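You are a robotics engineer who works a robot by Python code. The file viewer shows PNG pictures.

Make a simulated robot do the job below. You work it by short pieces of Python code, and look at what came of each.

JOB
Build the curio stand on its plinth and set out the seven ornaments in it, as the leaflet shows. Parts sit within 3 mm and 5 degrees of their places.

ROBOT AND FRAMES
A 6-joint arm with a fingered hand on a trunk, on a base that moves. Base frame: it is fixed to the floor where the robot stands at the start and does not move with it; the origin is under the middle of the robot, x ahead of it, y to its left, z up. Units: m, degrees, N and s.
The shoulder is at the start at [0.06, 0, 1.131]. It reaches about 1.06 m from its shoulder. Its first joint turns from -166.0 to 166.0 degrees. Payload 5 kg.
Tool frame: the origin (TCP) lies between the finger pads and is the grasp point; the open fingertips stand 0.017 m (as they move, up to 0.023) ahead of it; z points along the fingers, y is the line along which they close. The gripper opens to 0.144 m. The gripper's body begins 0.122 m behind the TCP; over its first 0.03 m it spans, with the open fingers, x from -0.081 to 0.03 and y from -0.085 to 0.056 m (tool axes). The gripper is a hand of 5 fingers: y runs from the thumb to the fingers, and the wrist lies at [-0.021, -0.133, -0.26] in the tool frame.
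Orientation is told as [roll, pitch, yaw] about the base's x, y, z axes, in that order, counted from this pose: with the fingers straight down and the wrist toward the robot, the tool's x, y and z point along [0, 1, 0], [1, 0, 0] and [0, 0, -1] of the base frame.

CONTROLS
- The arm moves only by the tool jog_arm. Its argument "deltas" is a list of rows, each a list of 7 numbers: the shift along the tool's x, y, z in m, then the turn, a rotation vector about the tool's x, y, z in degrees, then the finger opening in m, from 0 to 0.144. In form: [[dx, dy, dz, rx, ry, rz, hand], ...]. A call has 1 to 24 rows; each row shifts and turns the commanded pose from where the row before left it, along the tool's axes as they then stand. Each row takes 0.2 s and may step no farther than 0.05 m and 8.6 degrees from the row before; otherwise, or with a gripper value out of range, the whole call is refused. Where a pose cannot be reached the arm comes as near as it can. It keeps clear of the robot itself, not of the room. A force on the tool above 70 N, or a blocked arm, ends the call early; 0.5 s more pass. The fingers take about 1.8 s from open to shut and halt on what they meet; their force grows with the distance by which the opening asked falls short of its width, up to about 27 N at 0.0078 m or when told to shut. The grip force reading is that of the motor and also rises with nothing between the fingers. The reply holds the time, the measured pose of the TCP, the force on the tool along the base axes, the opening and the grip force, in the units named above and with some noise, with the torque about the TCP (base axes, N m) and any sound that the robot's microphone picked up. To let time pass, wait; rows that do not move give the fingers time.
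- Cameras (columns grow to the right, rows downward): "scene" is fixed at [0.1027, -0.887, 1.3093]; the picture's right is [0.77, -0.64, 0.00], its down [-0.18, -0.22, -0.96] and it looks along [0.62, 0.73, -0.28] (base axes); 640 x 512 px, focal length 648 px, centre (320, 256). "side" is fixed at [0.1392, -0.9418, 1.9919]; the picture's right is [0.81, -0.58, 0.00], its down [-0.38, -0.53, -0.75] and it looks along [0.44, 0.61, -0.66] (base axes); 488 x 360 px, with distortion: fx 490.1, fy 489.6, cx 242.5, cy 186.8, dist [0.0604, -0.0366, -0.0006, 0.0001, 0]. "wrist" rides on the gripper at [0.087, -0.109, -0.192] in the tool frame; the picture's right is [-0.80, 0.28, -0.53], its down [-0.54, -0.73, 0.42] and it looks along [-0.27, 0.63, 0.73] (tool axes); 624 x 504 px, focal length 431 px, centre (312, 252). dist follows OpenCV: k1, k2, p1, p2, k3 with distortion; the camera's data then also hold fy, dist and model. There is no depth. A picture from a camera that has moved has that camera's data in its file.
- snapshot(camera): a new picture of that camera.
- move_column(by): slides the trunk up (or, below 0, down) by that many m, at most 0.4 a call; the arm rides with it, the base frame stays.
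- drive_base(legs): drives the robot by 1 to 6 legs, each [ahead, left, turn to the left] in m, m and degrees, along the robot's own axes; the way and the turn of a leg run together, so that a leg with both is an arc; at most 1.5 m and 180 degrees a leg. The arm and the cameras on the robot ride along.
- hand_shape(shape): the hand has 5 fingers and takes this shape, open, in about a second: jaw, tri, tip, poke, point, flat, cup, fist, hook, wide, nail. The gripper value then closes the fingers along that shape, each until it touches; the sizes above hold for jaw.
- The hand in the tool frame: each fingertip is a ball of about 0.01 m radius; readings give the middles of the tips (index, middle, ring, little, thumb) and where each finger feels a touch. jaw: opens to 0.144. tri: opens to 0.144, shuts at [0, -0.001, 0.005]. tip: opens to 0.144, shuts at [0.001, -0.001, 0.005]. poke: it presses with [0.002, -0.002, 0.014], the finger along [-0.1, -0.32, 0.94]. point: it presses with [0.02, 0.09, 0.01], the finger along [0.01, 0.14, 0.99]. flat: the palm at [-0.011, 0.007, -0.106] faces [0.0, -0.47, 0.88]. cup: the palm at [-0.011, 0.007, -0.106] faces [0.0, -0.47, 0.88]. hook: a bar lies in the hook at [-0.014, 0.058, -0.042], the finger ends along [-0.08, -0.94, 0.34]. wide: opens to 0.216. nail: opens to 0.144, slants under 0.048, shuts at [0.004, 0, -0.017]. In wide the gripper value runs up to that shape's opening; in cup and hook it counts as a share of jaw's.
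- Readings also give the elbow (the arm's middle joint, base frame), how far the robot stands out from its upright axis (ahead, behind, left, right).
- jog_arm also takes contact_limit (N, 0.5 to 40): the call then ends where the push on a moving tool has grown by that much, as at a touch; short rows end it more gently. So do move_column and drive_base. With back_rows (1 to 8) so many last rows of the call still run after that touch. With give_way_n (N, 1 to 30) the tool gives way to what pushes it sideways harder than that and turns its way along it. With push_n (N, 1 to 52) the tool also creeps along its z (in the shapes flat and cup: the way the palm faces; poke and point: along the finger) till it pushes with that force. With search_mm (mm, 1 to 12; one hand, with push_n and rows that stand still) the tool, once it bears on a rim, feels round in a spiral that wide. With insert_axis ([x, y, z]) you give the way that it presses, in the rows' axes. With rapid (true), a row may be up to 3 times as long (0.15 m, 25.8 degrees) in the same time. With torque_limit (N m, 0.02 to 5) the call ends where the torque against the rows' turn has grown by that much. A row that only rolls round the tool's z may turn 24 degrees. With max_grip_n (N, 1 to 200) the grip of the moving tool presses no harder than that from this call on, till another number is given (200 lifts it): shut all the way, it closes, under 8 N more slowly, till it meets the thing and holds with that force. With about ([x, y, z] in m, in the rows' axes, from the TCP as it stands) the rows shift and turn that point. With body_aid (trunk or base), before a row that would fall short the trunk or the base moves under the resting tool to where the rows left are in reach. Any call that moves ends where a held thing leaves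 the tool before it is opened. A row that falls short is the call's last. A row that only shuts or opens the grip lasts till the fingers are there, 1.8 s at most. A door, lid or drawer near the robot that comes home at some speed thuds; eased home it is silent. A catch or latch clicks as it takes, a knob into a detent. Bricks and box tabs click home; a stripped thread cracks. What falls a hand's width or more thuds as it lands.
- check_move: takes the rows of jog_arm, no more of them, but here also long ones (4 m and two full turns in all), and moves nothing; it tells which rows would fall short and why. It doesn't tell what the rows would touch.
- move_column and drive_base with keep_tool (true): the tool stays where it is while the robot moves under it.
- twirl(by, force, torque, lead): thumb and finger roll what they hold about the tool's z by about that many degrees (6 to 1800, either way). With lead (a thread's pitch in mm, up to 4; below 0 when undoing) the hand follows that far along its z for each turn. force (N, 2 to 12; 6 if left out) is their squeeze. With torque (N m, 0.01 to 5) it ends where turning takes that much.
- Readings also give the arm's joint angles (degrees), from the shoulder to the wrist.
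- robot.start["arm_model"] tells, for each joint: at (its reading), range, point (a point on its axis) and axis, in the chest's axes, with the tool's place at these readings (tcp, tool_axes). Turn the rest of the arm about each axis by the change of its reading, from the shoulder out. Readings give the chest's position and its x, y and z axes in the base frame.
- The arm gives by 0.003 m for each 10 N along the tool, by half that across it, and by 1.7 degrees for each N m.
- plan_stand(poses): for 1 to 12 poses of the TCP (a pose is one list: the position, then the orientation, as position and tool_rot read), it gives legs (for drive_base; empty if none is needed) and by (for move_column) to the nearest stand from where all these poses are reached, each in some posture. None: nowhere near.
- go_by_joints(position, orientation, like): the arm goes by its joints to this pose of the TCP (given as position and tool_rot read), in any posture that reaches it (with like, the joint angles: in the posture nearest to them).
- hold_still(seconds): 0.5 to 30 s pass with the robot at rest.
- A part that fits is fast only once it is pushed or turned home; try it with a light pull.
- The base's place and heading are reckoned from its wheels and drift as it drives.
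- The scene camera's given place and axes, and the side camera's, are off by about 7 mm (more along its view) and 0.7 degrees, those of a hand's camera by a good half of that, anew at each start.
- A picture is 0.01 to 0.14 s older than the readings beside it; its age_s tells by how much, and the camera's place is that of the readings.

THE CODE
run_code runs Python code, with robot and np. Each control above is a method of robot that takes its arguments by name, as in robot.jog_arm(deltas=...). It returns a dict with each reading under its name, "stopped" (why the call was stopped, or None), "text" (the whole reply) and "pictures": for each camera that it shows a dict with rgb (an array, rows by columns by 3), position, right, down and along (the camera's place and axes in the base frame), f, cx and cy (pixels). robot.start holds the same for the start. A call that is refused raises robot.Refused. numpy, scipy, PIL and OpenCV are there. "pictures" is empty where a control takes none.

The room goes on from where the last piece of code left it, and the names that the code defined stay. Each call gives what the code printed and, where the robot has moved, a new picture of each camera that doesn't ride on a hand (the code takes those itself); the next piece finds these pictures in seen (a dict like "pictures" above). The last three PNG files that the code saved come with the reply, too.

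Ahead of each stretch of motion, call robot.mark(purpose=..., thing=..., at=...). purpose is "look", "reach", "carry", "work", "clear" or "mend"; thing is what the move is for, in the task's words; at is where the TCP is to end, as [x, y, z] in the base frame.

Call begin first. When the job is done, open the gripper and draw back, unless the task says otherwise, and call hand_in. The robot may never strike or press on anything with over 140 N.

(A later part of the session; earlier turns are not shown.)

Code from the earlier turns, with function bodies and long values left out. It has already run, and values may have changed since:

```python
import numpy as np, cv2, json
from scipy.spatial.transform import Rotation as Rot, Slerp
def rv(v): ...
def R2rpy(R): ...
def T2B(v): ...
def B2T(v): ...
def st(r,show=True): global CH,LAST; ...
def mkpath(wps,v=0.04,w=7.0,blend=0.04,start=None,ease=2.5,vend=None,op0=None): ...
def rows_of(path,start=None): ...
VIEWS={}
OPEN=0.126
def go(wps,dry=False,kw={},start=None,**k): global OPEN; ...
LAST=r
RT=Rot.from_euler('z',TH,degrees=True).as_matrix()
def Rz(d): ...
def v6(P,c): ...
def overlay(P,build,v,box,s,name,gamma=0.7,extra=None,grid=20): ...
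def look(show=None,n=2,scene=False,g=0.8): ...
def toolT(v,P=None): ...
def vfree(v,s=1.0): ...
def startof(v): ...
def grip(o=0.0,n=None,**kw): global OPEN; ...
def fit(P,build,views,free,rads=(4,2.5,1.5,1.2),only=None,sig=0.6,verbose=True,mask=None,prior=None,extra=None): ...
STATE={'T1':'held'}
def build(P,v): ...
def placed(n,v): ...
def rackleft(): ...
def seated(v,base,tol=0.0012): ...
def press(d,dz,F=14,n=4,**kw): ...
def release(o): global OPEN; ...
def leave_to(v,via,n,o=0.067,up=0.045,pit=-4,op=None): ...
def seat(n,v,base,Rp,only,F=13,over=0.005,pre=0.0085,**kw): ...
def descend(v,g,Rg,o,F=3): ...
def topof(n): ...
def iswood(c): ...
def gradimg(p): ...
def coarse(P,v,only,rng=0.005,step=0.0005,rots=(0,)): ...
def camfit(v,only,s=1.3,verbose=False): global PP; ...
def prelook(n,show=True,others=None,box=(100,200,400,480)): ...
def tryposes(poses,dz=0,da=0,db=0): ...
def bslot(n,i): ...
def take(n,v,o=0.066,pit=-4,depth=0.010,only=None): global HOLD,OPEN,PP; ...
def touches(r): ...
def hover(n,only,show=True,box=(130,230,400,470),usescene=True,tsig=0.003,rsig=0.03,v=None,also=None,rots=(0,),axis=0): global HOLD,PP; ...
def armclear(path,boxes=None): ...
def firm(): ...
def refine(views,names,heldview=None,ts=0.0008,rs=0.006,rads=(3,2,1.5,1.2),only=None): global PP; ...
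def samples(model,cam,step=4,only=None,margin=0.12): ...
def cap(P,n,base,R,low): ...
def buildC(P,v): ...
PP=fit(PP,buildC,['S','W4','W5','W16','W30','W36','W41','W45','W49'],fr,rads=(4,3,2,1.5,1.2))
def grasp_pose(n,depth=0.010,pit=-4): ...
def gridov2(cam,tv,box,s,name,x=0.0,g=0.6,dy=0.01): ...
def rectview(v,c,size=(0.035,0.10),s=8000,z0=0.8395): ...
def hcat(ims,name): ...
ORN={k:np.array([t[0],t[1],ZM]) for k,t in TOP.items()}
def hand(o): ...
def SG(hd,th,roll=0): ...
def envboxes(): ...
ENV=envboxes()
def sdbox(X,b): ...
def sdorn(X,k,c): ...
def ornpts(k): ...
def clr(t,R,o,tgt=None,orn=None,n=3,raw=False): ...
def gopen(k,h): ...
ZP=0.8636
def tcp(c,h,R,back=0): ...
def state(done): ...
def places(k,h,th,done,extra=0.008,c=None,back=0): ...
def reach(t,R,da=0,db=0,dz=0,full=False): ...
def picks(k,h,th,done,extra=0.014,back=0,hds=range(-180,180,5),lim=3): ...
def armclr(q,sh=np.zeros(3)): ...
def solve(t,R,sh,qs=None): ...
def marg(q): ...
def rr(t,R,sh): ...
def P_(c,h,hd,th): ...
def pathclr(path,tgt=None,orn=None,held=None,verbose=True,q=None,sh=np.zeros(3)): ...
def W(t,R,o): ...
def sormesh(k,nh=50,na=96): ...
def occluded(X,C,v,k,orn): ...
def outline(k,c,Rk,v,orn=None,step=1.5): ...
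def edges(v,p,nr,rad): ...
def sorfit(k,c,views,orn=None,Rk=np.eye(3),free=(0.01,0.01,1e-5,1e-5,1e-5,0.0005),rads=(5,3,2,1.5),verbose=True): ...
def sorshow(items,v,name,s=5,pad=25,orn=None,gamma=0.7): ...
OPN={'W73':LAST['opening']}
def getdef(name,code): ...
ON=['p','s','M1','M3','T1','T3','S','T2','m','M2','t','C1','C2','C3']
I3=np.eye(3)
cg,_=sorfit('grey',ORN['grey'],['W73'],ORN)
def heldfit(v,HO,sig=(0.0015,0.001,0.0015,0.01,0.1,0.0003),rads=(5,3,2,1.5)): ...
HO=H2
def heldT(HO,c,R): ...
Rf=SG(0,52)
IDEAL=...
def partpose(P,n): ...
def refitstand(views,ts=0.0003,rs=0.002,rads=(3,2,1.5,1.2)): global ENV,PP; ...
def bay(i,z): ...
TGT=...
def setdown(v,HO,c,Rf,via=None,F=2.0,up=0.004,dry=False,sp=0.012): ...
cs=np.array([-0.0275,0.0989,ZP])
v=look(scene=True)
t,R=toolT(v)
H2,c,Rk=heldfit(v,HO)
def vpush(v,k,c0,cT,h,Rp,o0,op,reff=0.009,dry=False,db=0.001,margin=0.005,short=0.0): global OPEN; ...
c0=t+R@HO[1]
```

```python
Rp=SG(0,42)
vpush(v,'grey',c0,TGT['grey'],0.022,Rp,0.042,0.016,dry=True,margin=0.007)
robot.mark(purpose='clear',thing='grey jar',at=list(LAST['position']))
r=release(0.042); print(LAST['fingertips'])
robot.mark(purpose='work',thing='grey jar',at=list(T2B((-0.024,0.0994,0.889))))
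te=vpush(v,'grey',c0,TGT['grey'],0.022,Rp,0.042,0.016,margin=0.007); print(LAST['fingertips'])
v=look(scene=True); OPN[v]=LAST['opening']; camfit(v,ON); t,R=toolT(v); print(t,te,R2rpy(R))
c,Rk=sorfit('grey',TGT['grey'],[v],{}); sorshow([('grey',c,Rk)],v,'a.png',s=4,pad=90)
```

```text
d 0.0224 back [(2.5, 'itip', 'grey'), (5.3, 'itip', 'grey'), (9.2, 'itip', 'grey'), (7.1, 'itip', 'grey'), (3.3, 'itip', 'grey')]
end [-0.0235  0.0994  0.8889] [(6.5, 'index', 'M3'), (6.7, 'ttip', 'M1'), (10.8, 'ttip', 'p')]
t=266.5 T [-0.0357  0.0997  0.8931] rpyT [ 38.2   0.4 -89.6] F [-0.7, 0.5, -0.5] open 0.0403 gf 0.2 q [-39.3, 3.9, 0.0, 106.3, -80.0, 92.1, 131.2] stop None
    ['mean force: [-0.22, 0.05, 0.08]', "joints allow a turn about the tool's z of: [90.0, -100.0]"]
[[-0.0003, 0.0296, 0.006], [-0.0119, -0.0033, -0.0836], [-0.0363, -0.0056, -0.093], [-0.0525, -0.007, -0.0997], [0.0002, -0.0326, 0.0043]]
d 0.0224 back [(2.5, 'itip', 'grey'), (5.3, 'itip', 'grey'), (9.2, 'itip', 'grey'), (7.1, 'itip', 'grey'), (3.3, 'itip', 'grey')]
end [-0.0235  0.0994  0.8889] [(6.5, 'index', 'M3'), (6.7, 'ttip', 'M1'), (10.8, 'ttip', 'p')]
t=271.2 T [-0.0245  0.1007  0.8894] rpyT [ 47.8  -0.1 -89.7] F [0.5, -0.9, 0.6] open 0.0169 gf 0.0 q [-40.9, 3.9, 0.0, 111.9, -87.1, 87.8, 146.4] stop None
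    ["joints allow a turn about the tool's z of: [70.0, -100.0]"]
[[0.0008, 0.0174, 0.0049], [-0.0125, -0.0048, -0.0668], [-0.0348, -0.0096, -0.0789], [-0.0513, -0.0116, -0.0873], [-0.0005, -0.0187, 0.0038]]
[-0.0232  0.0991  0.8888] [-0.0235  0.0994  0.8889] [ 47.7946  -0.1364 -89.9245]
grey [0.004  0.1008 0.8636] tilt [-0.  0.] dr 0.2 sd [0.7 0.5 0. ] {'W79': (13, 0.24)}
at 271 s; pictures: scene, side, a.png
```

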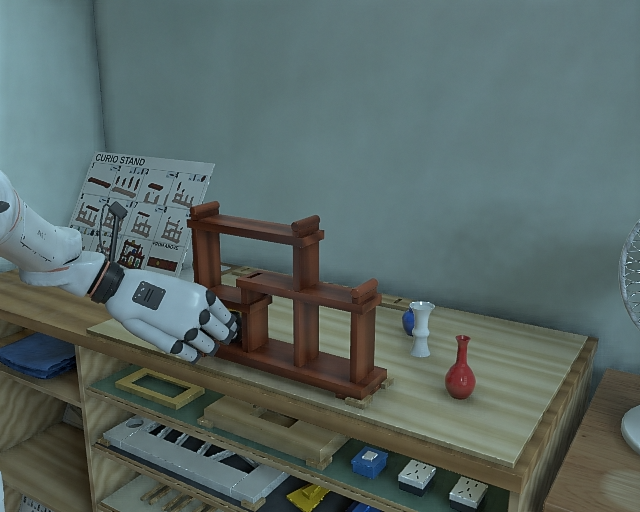

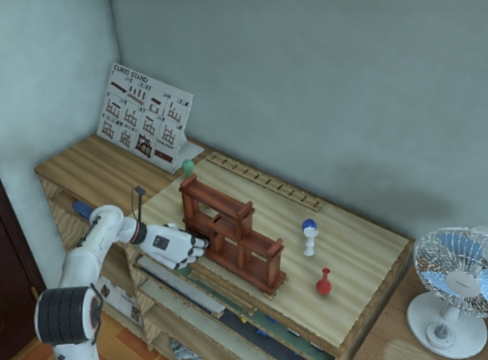

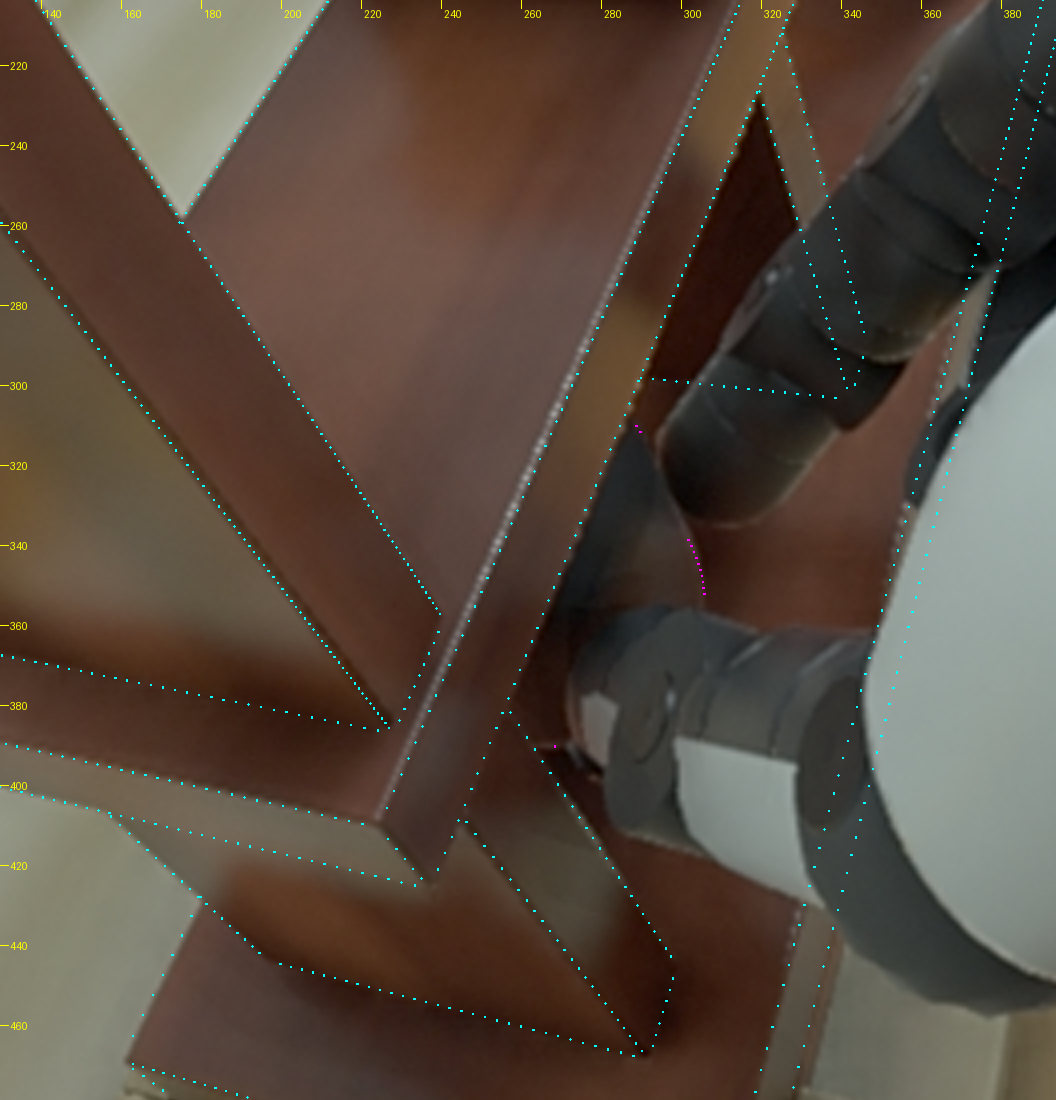

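```python
ORN['grey']=TGT['grey'].copy()
Rg=SG(0,33); tg=tcp(ORN['yel'],0.047,Rg,0.001); pre=tg+[-0.045,0,0.012]
wps=[W((-0.075,0.102,0.897),SG(0,41),0.016),W((-0.075,0.23,0.915),SG(0,36),0.03),W(pre,Rg,0.038)]
path=mkpath(wps,start=startof(v),v=0.035,blend=0.03); pathclr(path,None,ORN)
robot.mark(purpose='reach',thing='yellow gourd',at=list(T2B(tg)))
go(wps,start=startof(v),v=0.035,blend=0.03)
v=look(show='w.png',scene=True); OPN[v]=LAST['opening']; camfit(v,ON,verbose=2); t,R=toolT(v); print(t,pre,R2rpy(R))
cy,_=sorfit('yel',ORN['yel'],[v],ORN); sorfit('yel',ORN['yel'],['S76'],ORN)
c,Rk=sorfit('grey',TGT['grey'],['S'+v[1:]],{}); sorfit('grey',TGT['grey'],['D'+v[1:]],{});c,Rk=sorfit('grey',TGT['grey'],['S'+v[1:],'W79'],{}); sorshow([('grey',c,Rk)],'S'+v[1:],'a.png',s=10,pad=30); sorshow([('yel',cy,I3)],v,'b.png',s=4,pad=40)
```

```text
n 11 hand (5.5, 'itip', 'grey', 0) arm (170, 'table', 10) held None margin 23.0 q5 89.0 105.0 maxstep [4.0, 4.0, 5.0, 2.0, 4.0, 1.0] err 0.0
   hand mm [5, 19, 33, 37, 35, 46, 43, 29, 25, 30, 29]
t=273.9 T [0.0388 0.2576 0.9023] rpyT [ 57.    0.1 -90.1] F [0.5, -0.2, -0.3] open 0.0388 gf 0.2 q [-49.9, 26.7, 0.0, 84.6, -95.6, 99.5, 148.4] stop None
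    ["joints allow a turn about the tool's z of: [50.0, -110.0]"]
{'W80': (373, 0.16)}
W80_0=0.0021(0.0002); W80_1=-0.0007(0.0002); W80_2=-0.0022(0.0003); W80_3=0.0001(0.0008); W80_4=0.0002(0.0010); W80_5=-0.0047(0.0005)
[0.0406 0.2551 0.902 ] [0.0401 0.256  0.9012] [ 57.1069  -0.0476 -90.3899]
yel [0.0915 0.2541 0.8395] tilt [-0.  0.] dr -0.2 sd [0.1 0.1 0. ] {'W80': (150, 0.36)}
yel [0.0895 0.2539 0.8395] tilt [ 0. -0.] dr -0.0 sd [1.6 1.6 0. ] {'S76': (19, 0.17)}
grey [0.0031 0.1013 0.8636] tilt [ 0. -0.] dr 0.3 sd [0.6 0.6 0. ] {'S80': (45, 0.13)}
grey [0.0034 0.1012 0.8636] tilt [-0.  0.] dr -0.0 sd [1.6 1.7 0. ] {'D80': (12, 0.34)}
grey [0.0035 0.1015 0.8636] tilt [-0. -0.] dr 0.2 sd [0.4 0.3 0. ] {'S80': (44, 0.2), 'W79': (13, 0.51)}
at 274 s; pictures: scene, side, w.png, a.png, b.png
```

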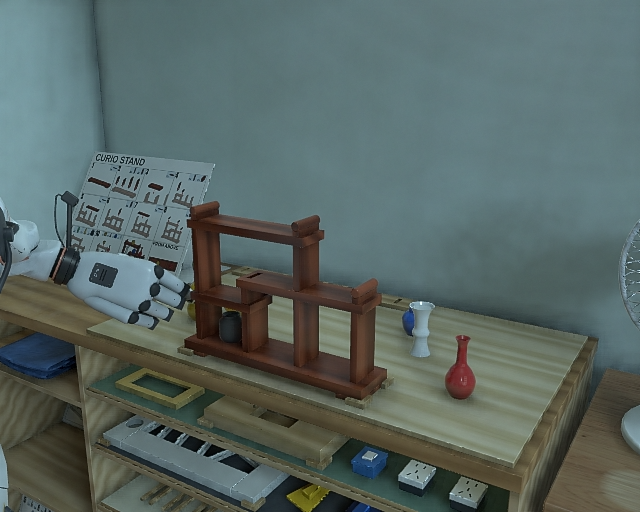

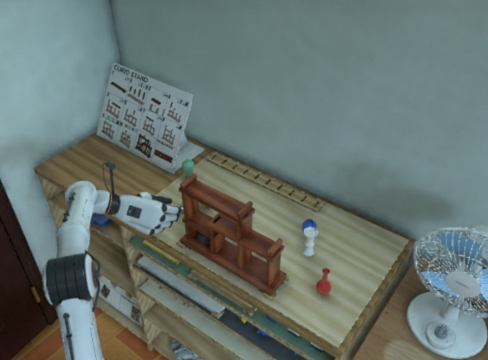

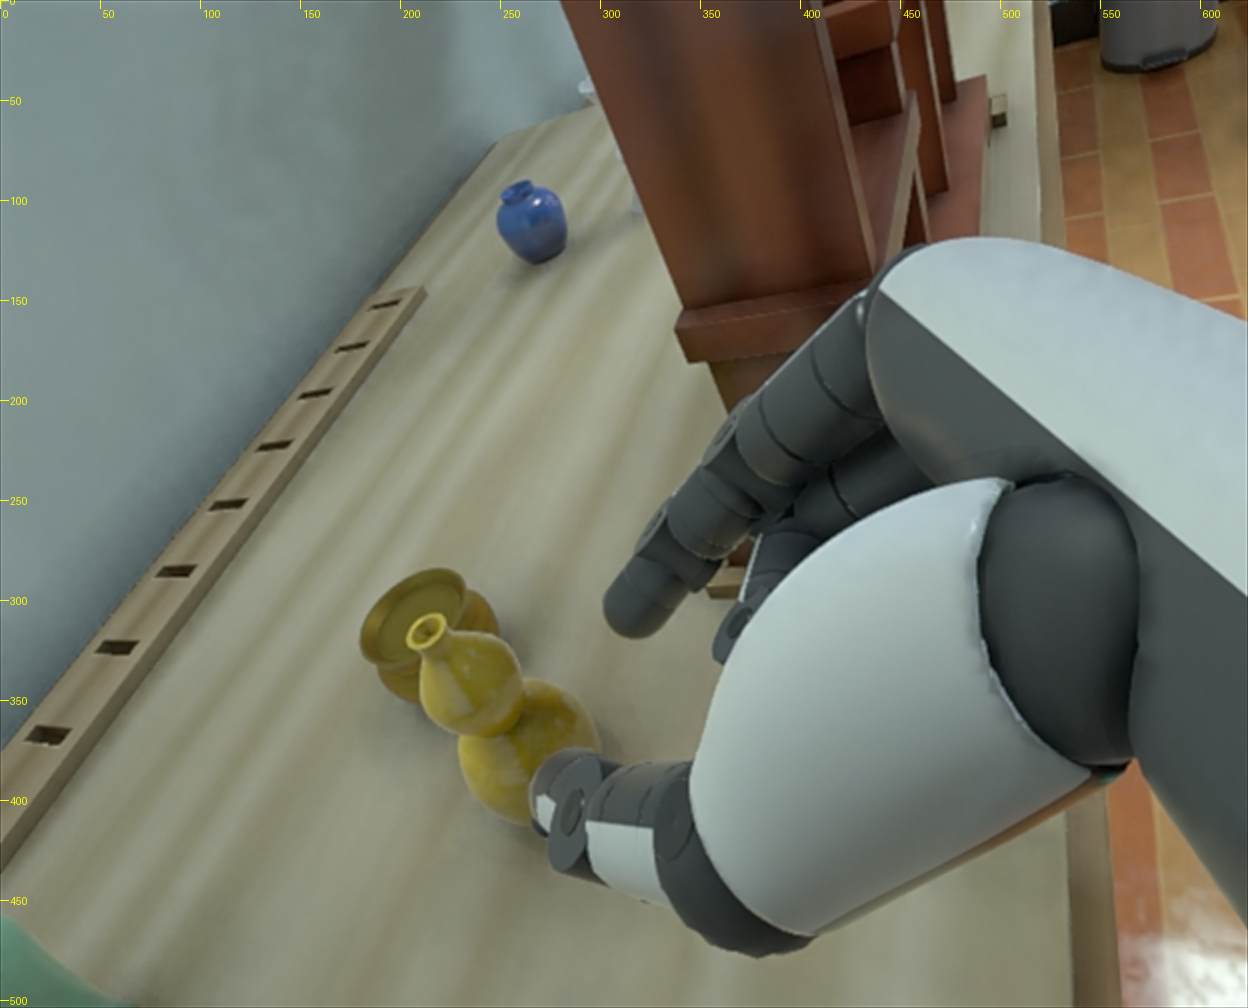

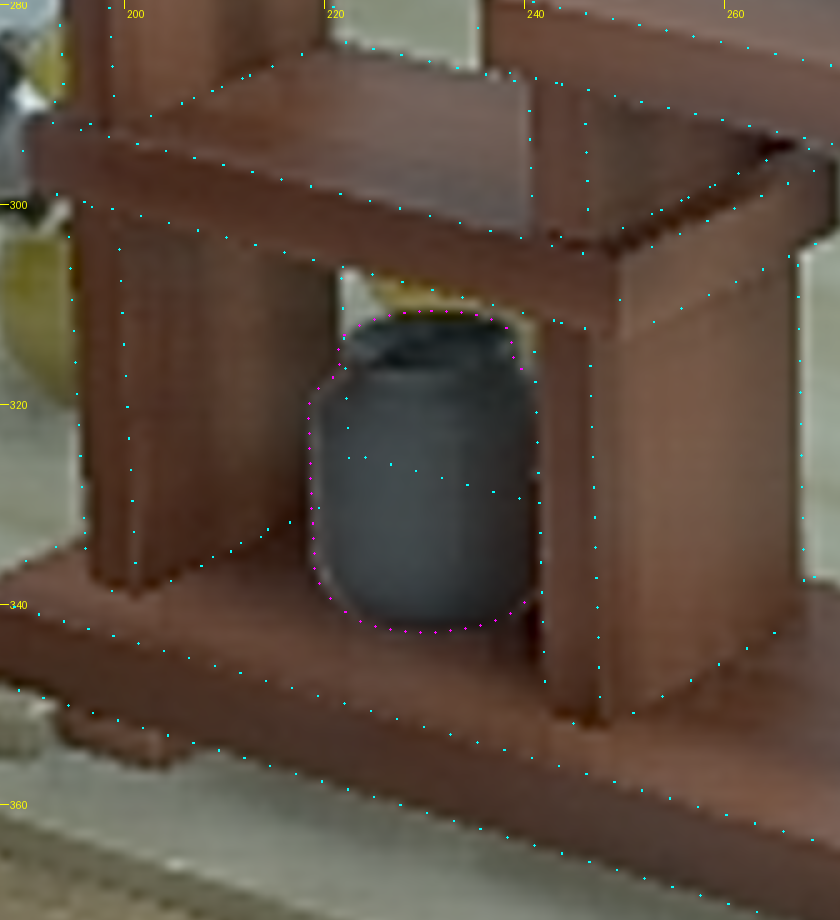

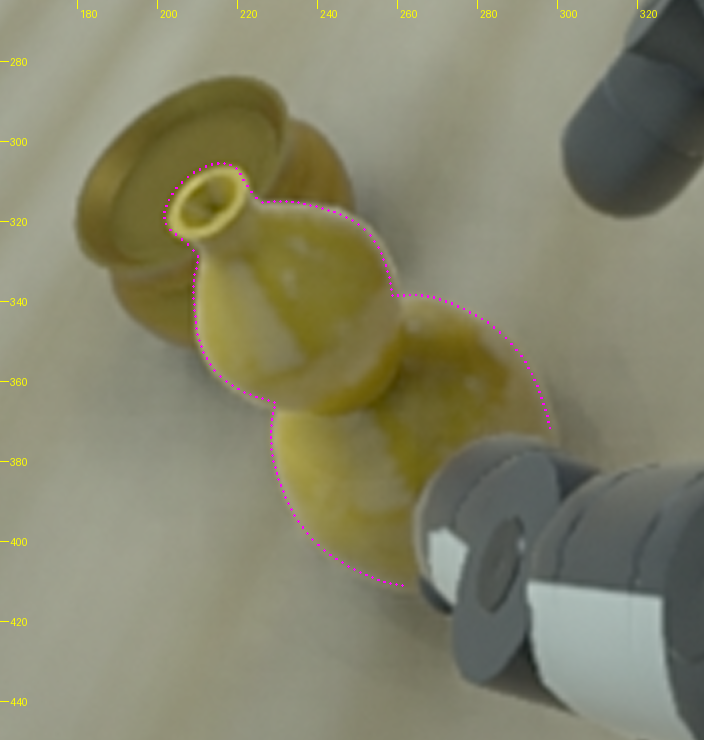

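```python
ORN['grey']=np.array([0.0033,0.101,ZP]); ORN['yel']=cy
for h in (0.044,0.046,0.047,0.048,0.049,0.05):
    t_=tcp(cy,h,Rg,0.001)
    for o in np.arange(0.012,0.04,0.0005):
        S,N=hand(o); m=np.isin(N,['ttip','itip']); X=t_+S[m,:3]@Rg.T
        if (sdorn(X,'yel',cy)-S[m,3]+0.002).min()>0: break
    print(h,o.round(4))
tg=tcp(cy,0.0475,Rg,0.001)-0.001*Rg[:,1]*0; s0=startof(v)
wps=[W(tg+[-0.018,0,0.001],Rg,0.038),W(tg,Rg,0.038)]
path=mkpath(wps,start=s0,v=0.016,blend=0.01); pathclr(path,None,ORN)
go(wps,start=s0,v=0.016,blend=0.01)
v=look(show='w.png'); OPN[v]=LAST['opening']; camfit(v,ON); t,R=toolT(v); c2,_=sorfit('yel',cy,[v],ORN); print(t,tg,'waist in tool',(c2+[0,0,0.0475]-t)@R,LAST['fingertips'][::4])
```

```text
0.044 0.0225
0.046 0.0195
0.047 0.018
0.048 0.0175
0.049 0.018
0.05 0.0185
n 6 hand (6.4, 'itip', 'yel', 5) arm (142, 'table', 5) held None margin 23.3 q5 96.0 99.0 maxstep [1.0, 1.0, 2.0, 0.0, 1.0, 0.0] err 0.0
   hand mm [26, 20, 14, 8, 6, 6]
t=275.5 T [0.0849 0.2567 0.891 ] rpyT [ 57.    0.  -89.5] F [-0.9, 0.0, -0.6] open 0.0388 gf 0.0 q [-46.5, 31.8, 0.0, 78.6, -95.0, 95.5, 147.8] stop None
    ["joints allow a turn about the tool's z of: [60.0, -110.0]"]
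yel [0.0903 0.2547 0.8395] tilt [-0. -0.] dr 0.0 sd [0.1 0.1 0. ] {'W81': (102, 0.43)}
[0.0864 0.2545 0.8893] [0.0863 0.2541 0.8897] waist in tool [ 0.0002 -0.0002  0.0045] [[0.0001, 0.0276, 0.005], [0.0002, -0.0296, 0.0051]]
at 275 s; pictures: scene, side, w.png
```

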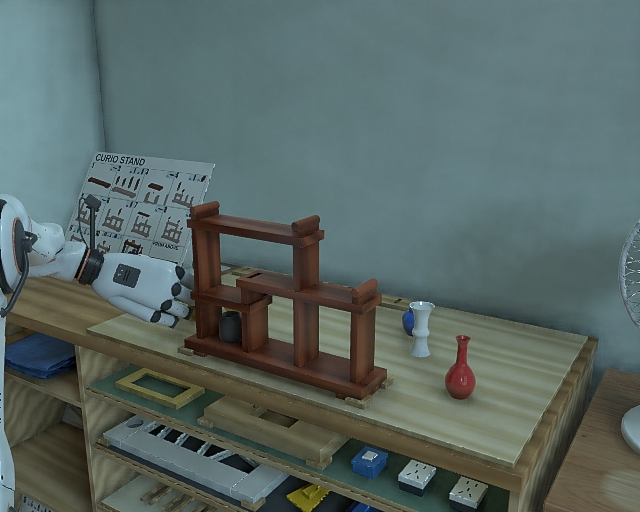

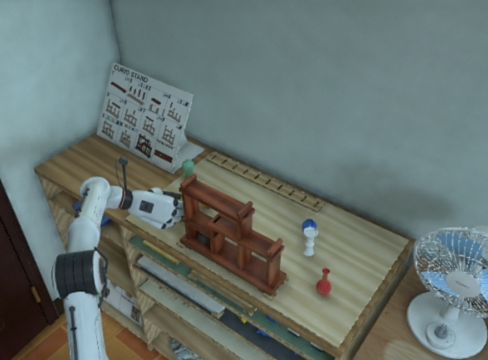

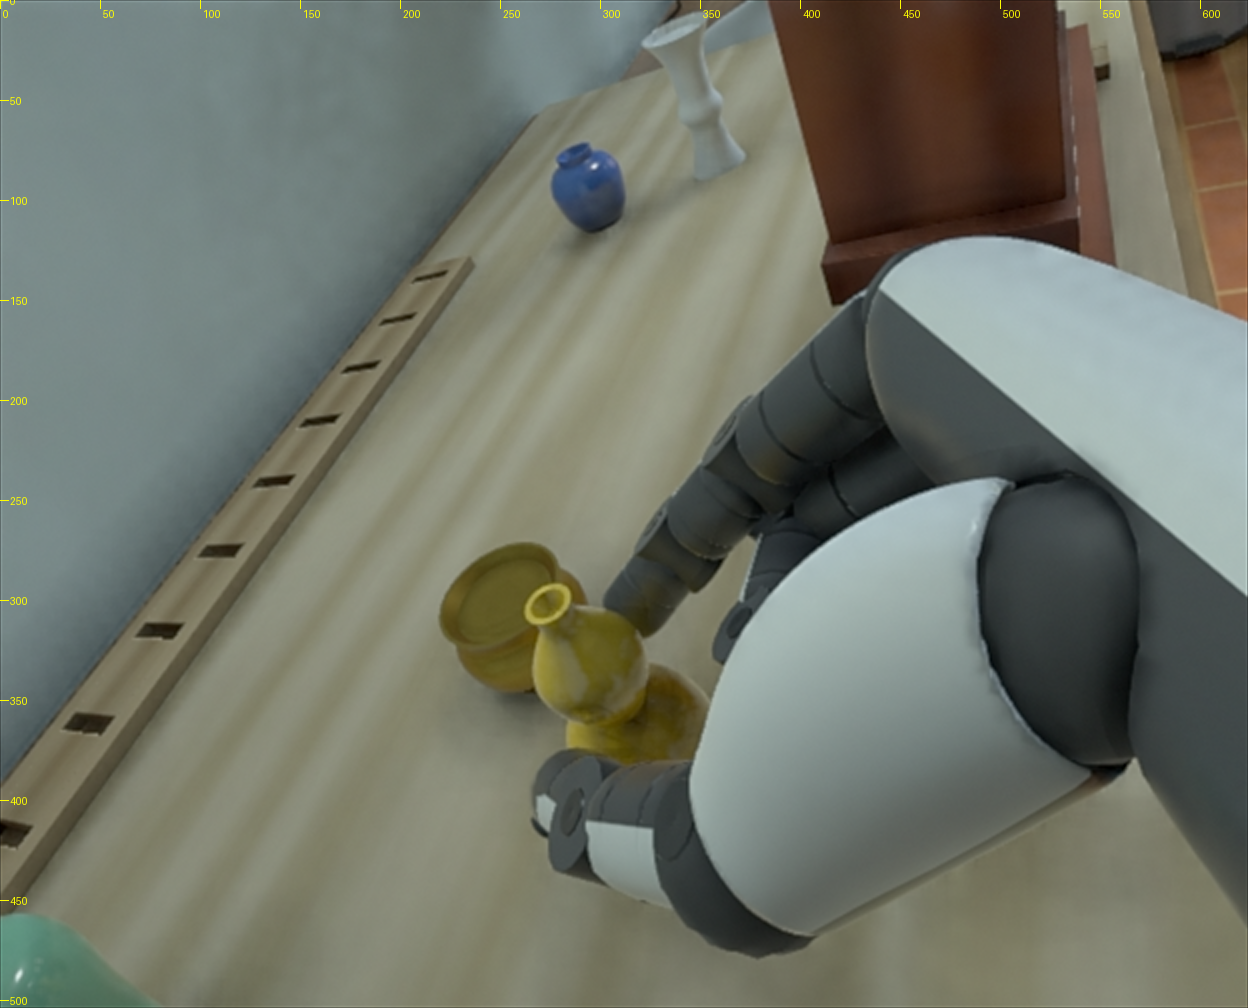

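```python
r=grip(0.0,10)
v=look(); OPN[v]=LAST['opening']; camfit(v,ON); t,R=toolT(v)
c3,R3=sorfit('yel',c2,[v],ORN,free=(0.002,0.002,0.0003,0.03,0.03,0.0003)); HO=('yel',(c3-t)@R,R.T@R3); print(HO[1])
sorshow([('yel',c3,R3)],v,'a.png',s=4,pad=60)
ORN['yel']=None
for a in (-0.020,-0.022,-0.024,-0.026):
    for hd in (0,):
        Rf=SG(hd,33); print(a,hd,clr(heldT(HO,[a,-0.0016,ZP],Rf),Rf,LAST['opening']+0.007,'yel',ORN))
```

```text
t=277.5 T [0.0847 0.2567 0.8914] rpyT [ 57.    0.  -89.5] F [-0.2, -0.2, 0.0] open 0.0214 gf 6.9 q [-46.5, 31.9, 0.0, 78.4, -95.0, 95.5, 147.6] stop None
    ['mean force: [-0.09, -0.13, 0.2]', 'touch: [[0.003, 0.0111, 0.0034], -, -, -, [0.0045, -0.0142, 0.0006]]', "joints allow a turn about the tool's z of: [60.0, -110.0]"]
   tips [[0.0012, 0.0178, 0.0049], [-0.0002, -0.0219, 0.0042]] torque [0.02, 0.04, -0.01]
yel [0.0929 0.2534 0.8395] tilt [-0.9  1. ] dr 0.1 sd [0.3 0.3 0.3] {'W82': (80, 0.23)}
[-0.0396  0.0011  0.0325]
-0.02 0 [(3.7, 'ttip', 'M3'), (4.7, 'ttip', 's'), (5.5, 'itip', 'T1')]
-0.022 0 [(4.5, 'ttip', 'M3'), (6.1, 'ttip', 's'), (6.6, 'itip', 'T1')]
-0.024 0 [(5.5, 'ttip', 'M3'), (7.3, 'ttip', 's'), (7.7, 'itip', 'T1')]
-0.026 0 [(6.6, 'ttip', 'M3'), (8.6, 'ttip', 's'), (8.9, 'itip', 'T1')]
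at 278 s; pictures: scene, side, a.png
```

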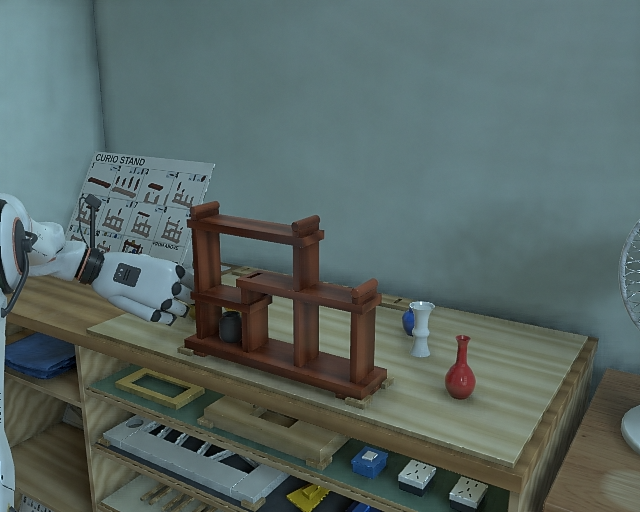

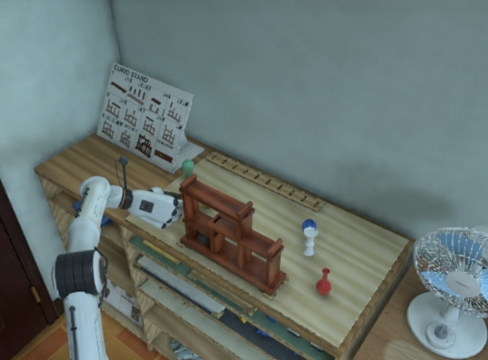

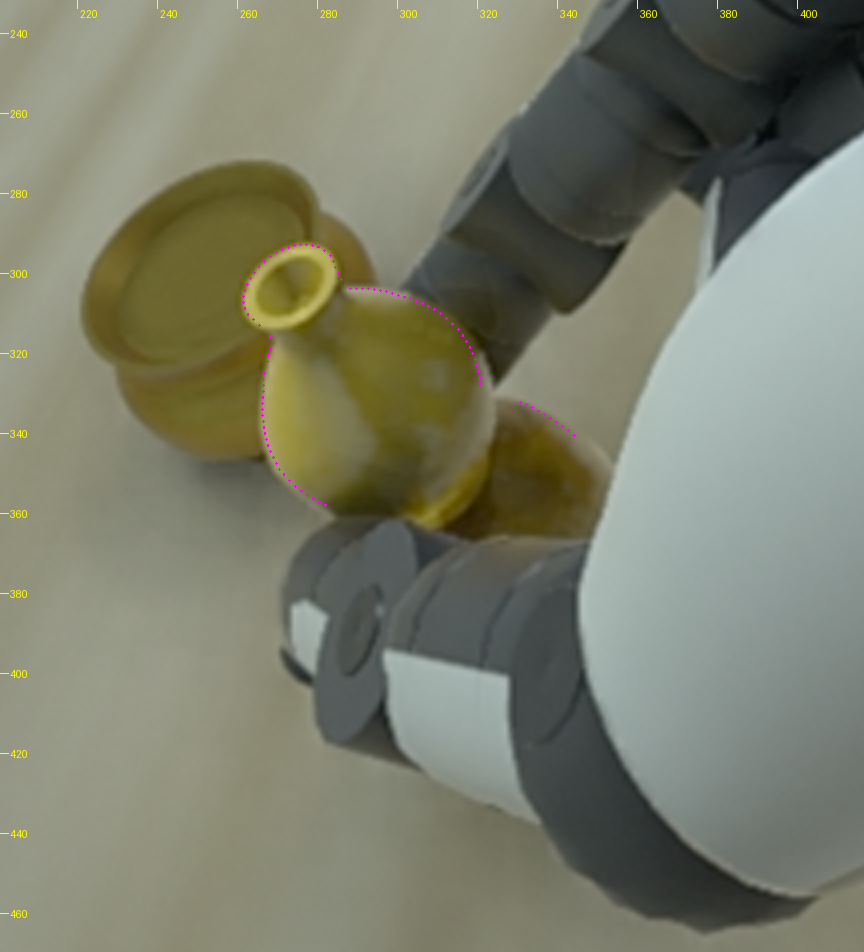

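```python
Rf=SG(0,33); HO=('yel',(c2+[0.001,-0.0006,0]-t)@R,R.T@I3)
th_=heldT(HO,[-0.056,-0.0016,ZP+0.008],Rf)
wps=[W(t+[0,0,0.03],Rf,0),W((-0.085,0.24,th_[2]+0.012),Rf,0),W((-0.088,0.02,th_[2]+0.006),Rf,0),W(th_,Rf,0)]
path=mkpath(wps,start=startof(v),v=0.033,blend=0.04); pathclr([(a,b,0.022) for a,b,c in path],'yel',ORN,HO)
robot.mark(purpose='carry',thing='yellow gourd',at=list(T2B(heldT(HO,[-0.021,-0.0016,ZP],Rf))))
go(wps,start=startof(v),v=0.033,blend=0.04)
v=look(scene=True); OPN[v]=LAST['opening']; camfit(v,ON,verbose=2); t,R=toolT(v); print(t,th_,R2rpy(R))
H2,c,Rk=heldfit(v,HO); print(HO[1],H2[1]); cg,_=sorfit('grey',ORN['grey'],[v],{})
sorshow([('yel',c,Rk),('grey',cg,I3)],v,'a.png',s=4,pad=50)
```

```text
n 17 hand (25.1, 'ttip', 's', 16) arm (151, 'mat', 0) held (9.3, 'p', 16) margin 16.3 q5 80.0 108.0 maxstep [4.0, 4.0, 5.0, 0.0, 5.0, 2.0] err 0.0
   hand mm [27, 33, 31, 29, 29, 42, 54, 53, 45, 44, 44, 45, 45, 46, 40, 28, 25]
   held mm [30, 35, 59, 63, 61, 60, 59, 54, 41, 35, 34, 34, 34, 34, 27, 14, 9]
t=281.4 T [-0.0625 -0.0011  0.922 ] rpyT [ 57.    0.2 -89.7] F [-0.2, 0.1, -0.6] open 0.0205 gf 10.3 q [-34.8, -13.7, 0.0, 130.0, -93.8, 80.1, 155.5] stop None
    ['touch: [[0.0032, 0.0109, 0.0034], -, -, -, [0.0045, -0.0127, 0.002]]', "joints allow a turn about the tool's z of: [90.0, -40.0]"]
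{'W83': (1159, 0.38)}
W83_0=0.0010(0.0001); W83_1=0.0005(0.0001); W83_2=-0.0006(0.0001); W83_3=0.0018(0.0003); W83_4=0.0046(0.0004); W83_5=-0.0023(0.0004)
[-0.0611 -0.0013  0.9226] [-0.0601 -0.0012  0.9226] [ 56.8157   0.2859 -89.8266]
yel [-0.0553 -0.0017  0.8726] tilt [-0.8  0. ] dr 0.2 sd [0.6 0.6 0.9] {'W83': (78, 0.22)}
[-0.0405  0.0004  0.0312] [-0.0387  0.0007  0.0322]
Traceback (most recent call last):
  File "code109", line 8, in <module>
    H2,c,Rk=heldfit(v,HO); print(HO[1],H2[1]); cg,_=sorfit('grey',ORN['grey'],[v],{})
                                                    ~~~~~~^^^^^^^^^^^^^^^^^^^^^^^^^^^
  File "code92", line 56, in sorfit
    r0=np.concatenate(rs(x)); J=np.stack([(np.concatenate(rs(x+np.eye(6)[i]*sg[i]*0.01))-r0)/0.01 for i in range(6)],1); dz=np.zeros(6)
ValueError: need at least one array to concatenate
at 281 s; pictures: scene, side
```

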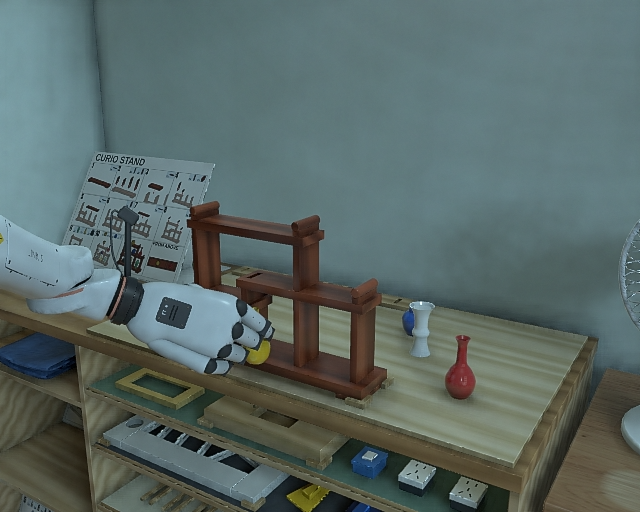

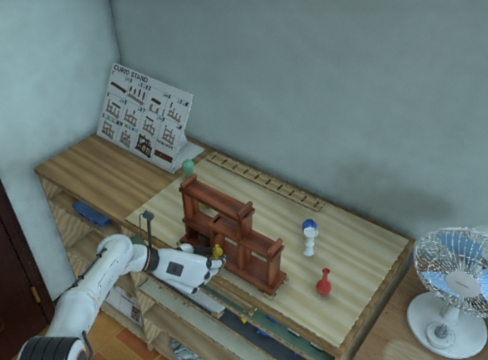

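```python
HO=H2
cs=np.array([-0.021,-0.0022,ZP]); print(clr(heldT(HO,cs,Rf),Rf,0.028,'yel',ORN))
setdown(v,HO,cs,Rf)
v=look(scene=True); OPN[v]=LAST['opening']; camfit(v,ON); t,R=toolT(v); print(t,heldT(HO,cs,Rf),R2rpy(R),clr(t,R,0.028,'yel',ORN))
H2,c,Rk=heldfit(v,HO); c0,_=sorfit('yel',cs,[v,'S'+v[1:]],{}); sorshow([('yel',c0,I3)],v,'a.png',s=4,pad=90)
vpush(v,'yel',c0,TGT['yel'],0.024,SG(0,35),0.029,0.016,dry=True,margin=0.007,db=-0.0015,reff=0.0095)
```

```text
[(5.1, 'ttip', 'M3'), (5.3, 'itip', 'T1'), (6.4, 'ttip', 's')]
n 7 hand (4.8, 'ttip', 's', 4) arm (182, 't', 4) held (0.6, 'p', 6) margin 14.1 q5 76.0 79.0 maxstep [1.0, 1.0, 1.0, 0.0, 1.0, 0.0] err 0.0
   hand mm [23, 17, 12, 6, 4, 5, 6]
   held mm [8, 7, 5, 4, 3, 1, 0]
t=284.6 T [-0.0271 -0.0005  0.9129] rpyT [ 57.2  -0.3 -89.8] F [-1.0, -0.3, 1.8] open 0.0204 gf 9.9 q [-31.8, -7.8, 0.0, 126.5, -94.9, 76.4, 158.4] stop None
    ['touch: [[0.0029, 0.0102, 0.0039], -, -, -, [0.0035, -0.0134, 0.0014]]', "joints allow a turn about the tool's z of: [80.0, -60.0]"]
[-0.0261 -0.001   0.9123] [-0.027  -0.0015  0.9136] [ 57.1492  -0.2821 -89.884 ] [(4.3, 'ttip', 'M3'), (5.3, 'itip', 'T1'), (6.8, 'ttip', 's')]
yel [-0.0234 -0.0013  0.8626] tilt [1.3 0.1] dr 0.1 sd [0.6 0.6 0.9] {'W84': (93, 0.29)}
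yel [-0.0231 -0.0002  0.8636] tilt [0. 0.] dr 0.2 sd [0.1 0.1 0. ] {'W84': (83, 0.25), 'S84': (18, 0.3)}
d 0.0247 back [(1.7, 'ttip', 'yel'), (4.2, 'ttip', 'yel'), (6.8, 'ttip', 'yel'), (6.8, 'ttip', 'yel'), (4.8, 'ttip', 'yel')]
end [-0.0263 -0.0031  0.8905] [(7.6, 'itip', 'T1'), (10.7, 'ttip', 'M3'), (12.7, 'ttip', 'p')]
at 285 s; pictures: scene, side, a.png
```

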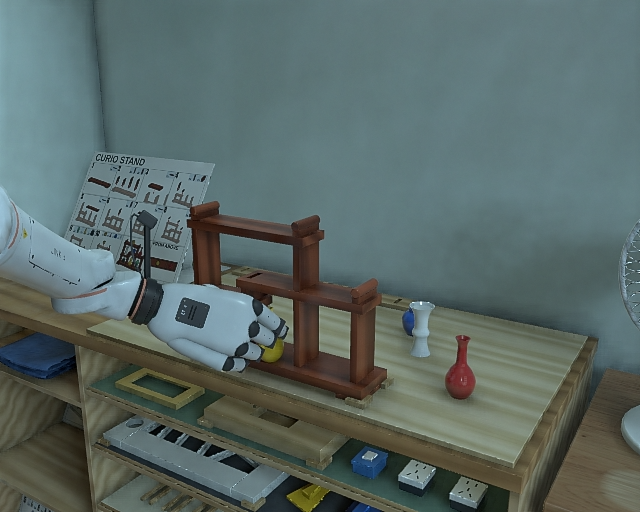

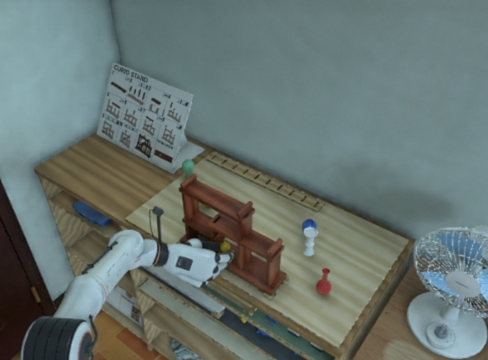

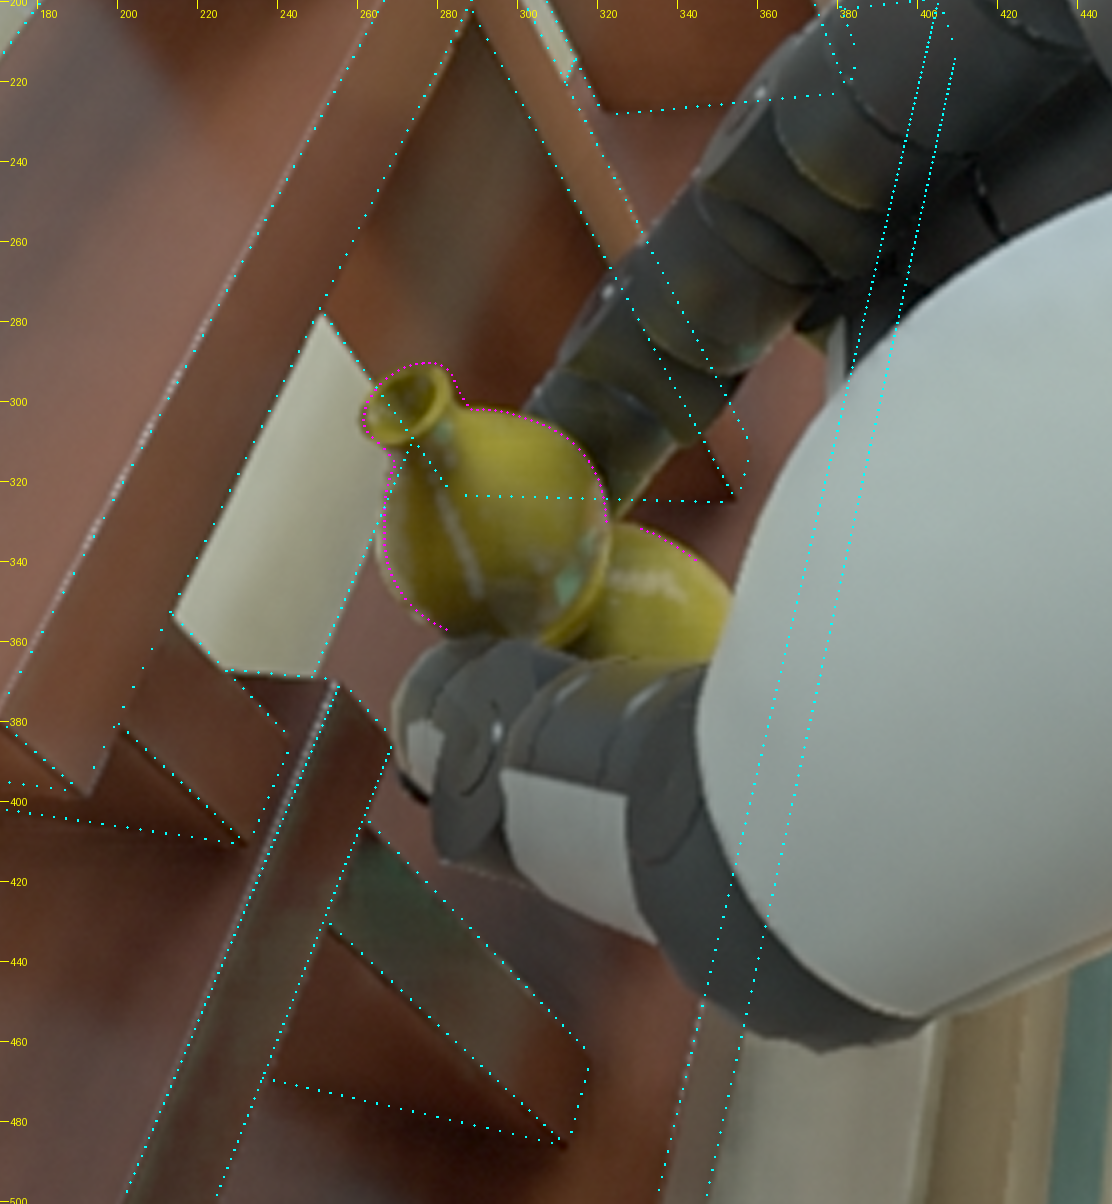

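```python
robot.mark(purpose='clear',thing='yellow gourd',at=list(LAST['position']))
r=release(0.029); print(LAST['fingertips'][::4])
robot.mark(purpose='work',thing='yellow gourd',at=list(T2B((-0.0263,-0.0031,0.8905))))
te=vpush(v,'yel',c0,TGT['yel'],0.024,SG(0,35),0.029,0.016,margin=0.007,db=-0.0015,reff=0.0095); print(LAST['fingertips'][::4])
v=look(scene=True); OPN[v]=LAST['opening']; camfit(v,ON); t,R=toolT(v); print(t,te,R2rpy(R))
c,Rk=sorfit('yel',TGT['yel'],[v],{}); sorfit('yel',TGT['yel'],['S'+v[1:]],{}); sorshow([('yel',c,Rk)],v,'a.png',s=4,pad=70)
```

```text
t=285.9 T [-0.0267  0.      0.9099] rpyT [ 57.2  -0.3 -89.8] F [-1.0, 0.4, 0.3] open 0.0291 gf 0.0 q [-31.8, -7.7, 0.0, 126.7, -95.0, 76.4, 158.6] stop None
    ['mean force: [-0.13, 0.19, 0.81]', "joints allow a turn about the tool's z of: [80.0, -60.0]"]
[[0.0003, 0.0238, 0.0053], [0.0008, -0.025, 0.0037]]
d 0.0247 back [(1.7, 'ttip', 'yel'), (4.2, 'ttip', 'yel'), (6.8, 'ttip', 'yel'), (6.8, 'ttip', 'yel'), (4.8, 'ttip', 'yel')]
end [-0.0263 -0.0031  0.8905] [(7.6, 'itip', 'T1'), (10.7, 'ttip', 'M3'), (12.7, 'ttip', 'p')]
t=289.7 T [-0.0354 -0.0022  0.8888] rpyT [ 55.2   0.  -89.7] F [-0.1, -0.1, -0.4] open 0.0149 gf 0.0 q [-31.9, -7.6, 0.0, 128.4, -93.6, 75.4, 159.3] stop stopped in row 13: the held thing left the tool; the commanded pose is now the measured one
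    ["joints allow a turn about the tool's z of: [90.0, -50.0]", 'stopped in row 13: the held thing left the tool; the commanded pose is now the measured one']
[[0.0001, 0.0178, 0.0064], [0.0003, -0.0181, 0.0042]]
[-0.0343 -0.0025  0.889 ] [-0.0263 -0.0031  0.8905] [ 55.1891   0.0035 -89.9415]
yel [-0.0004  0.0005  0.8636] tilt [-0. -0.] dr 0.4 sd [0.1 0.1 0. ] {'W85': (145, 0.23)}
yel [0.     0.0005 0.8636] tilt [ 0. -0.] dr -0.2 sd [0.9 0.6 0. ] {'S85': (53, 0.17)}
at 290 s; pictures: scene, side, a.png
```

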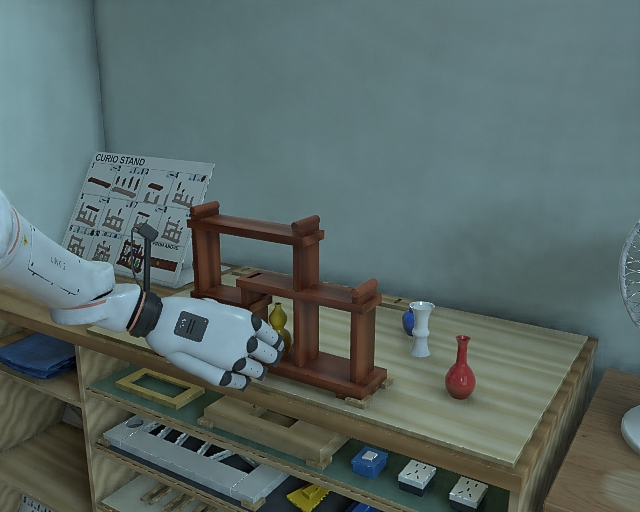

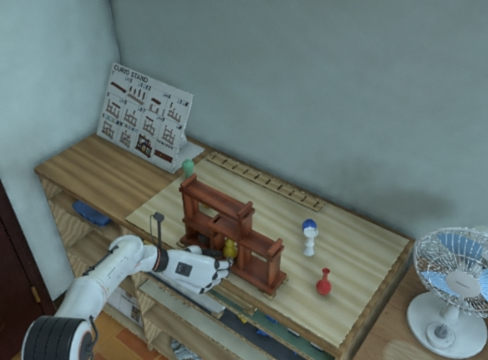

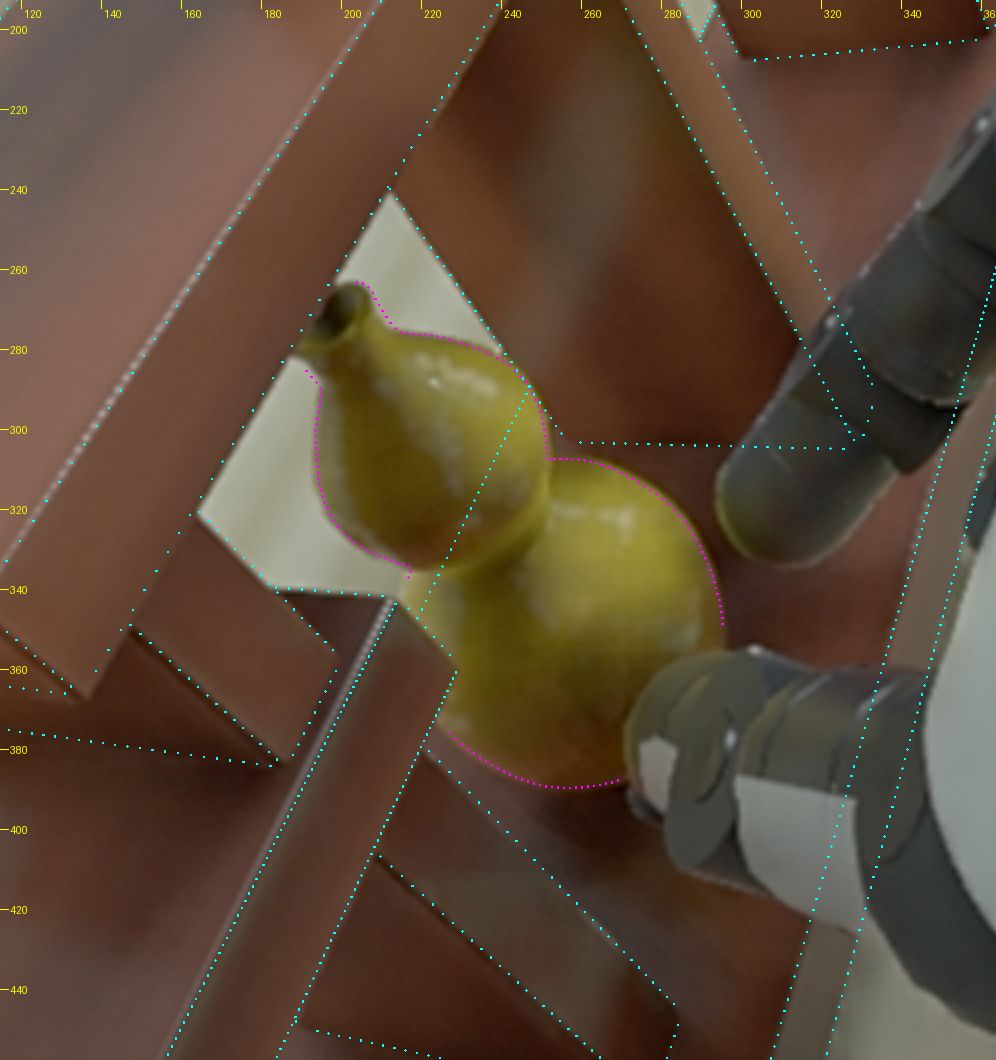

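```python
s0=startof(v); Rp=SG(0,35); te=np.array([-0.0265,-0.0047,0.8900])
path=mkpath([W(te+[-0.005,0,0],Rp,0.016),W(te,Rp,0.016)],start=s0,v=0.0025,ease=1.2,blend=0.002,op0=0.016); print(len(path),clr(te,Rp,0.016,'yel',ORN))
r=st(robot.jog_arm(deltas=rows_of(path,s0),contact_limit=4))
v=look(scene=True); OPN[v]=LAST['opening']; camfit(v,ON); t,R=toolT(v); print(t,te,R2rpy(R),LAST['fingertips'][::4])
c,Rk=sorfit('yel',TGT['yel'],[v],{}); sorfit('yel',TGT['yel'],['S'+v[1:]],{}); print((c-TGT['yel'])*1000); sorshow([('yel',c,Rk)],v,'a.png',s=4,pad=70)
```

```text
5 [(6.4, 'itip', 'T1'), (12.2, 'ttip', 'M3'), (12.2, 'ttip', 'p')]
t=291.0 T [-0.028  -0.0045  0.8906] rpyT [ 55.1   0.  -89.8] F [-0.5, 0.8, 0.2] open 0.0151 gf 0.1 q [-30.9, -6.8, 0.0, 127.5, -93.6, 74.5, 159.0] stop None
    ["joints allow a turn about the tool's z of: [90.0, -50.0]"]
[-0.0265 -0.0054  0.8901] [-0.0265 -0.0047  0.89  ] [ 55.1603   0.0191 -89.978 ] [[0.0001, 0.0178, 0.0064], [-0.0003, -0.0191, 0.0042]]
yel [ 0.0037 -0.001   0.8636] tilt [-0. -0.] dr 0.4 sd [0.1 0.1 0. ] {'W86': (115, 0.18)}
yel [ 0.0035 -0.0014  0.8636] tilt [ 0. -0.] dr -0.0 sd [1.  0.7 0. ] {'S86': (36, 0.14)}
[1.2654 0.5289 0.0001]
at 291 s; pictures: scene, side, a.png
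```

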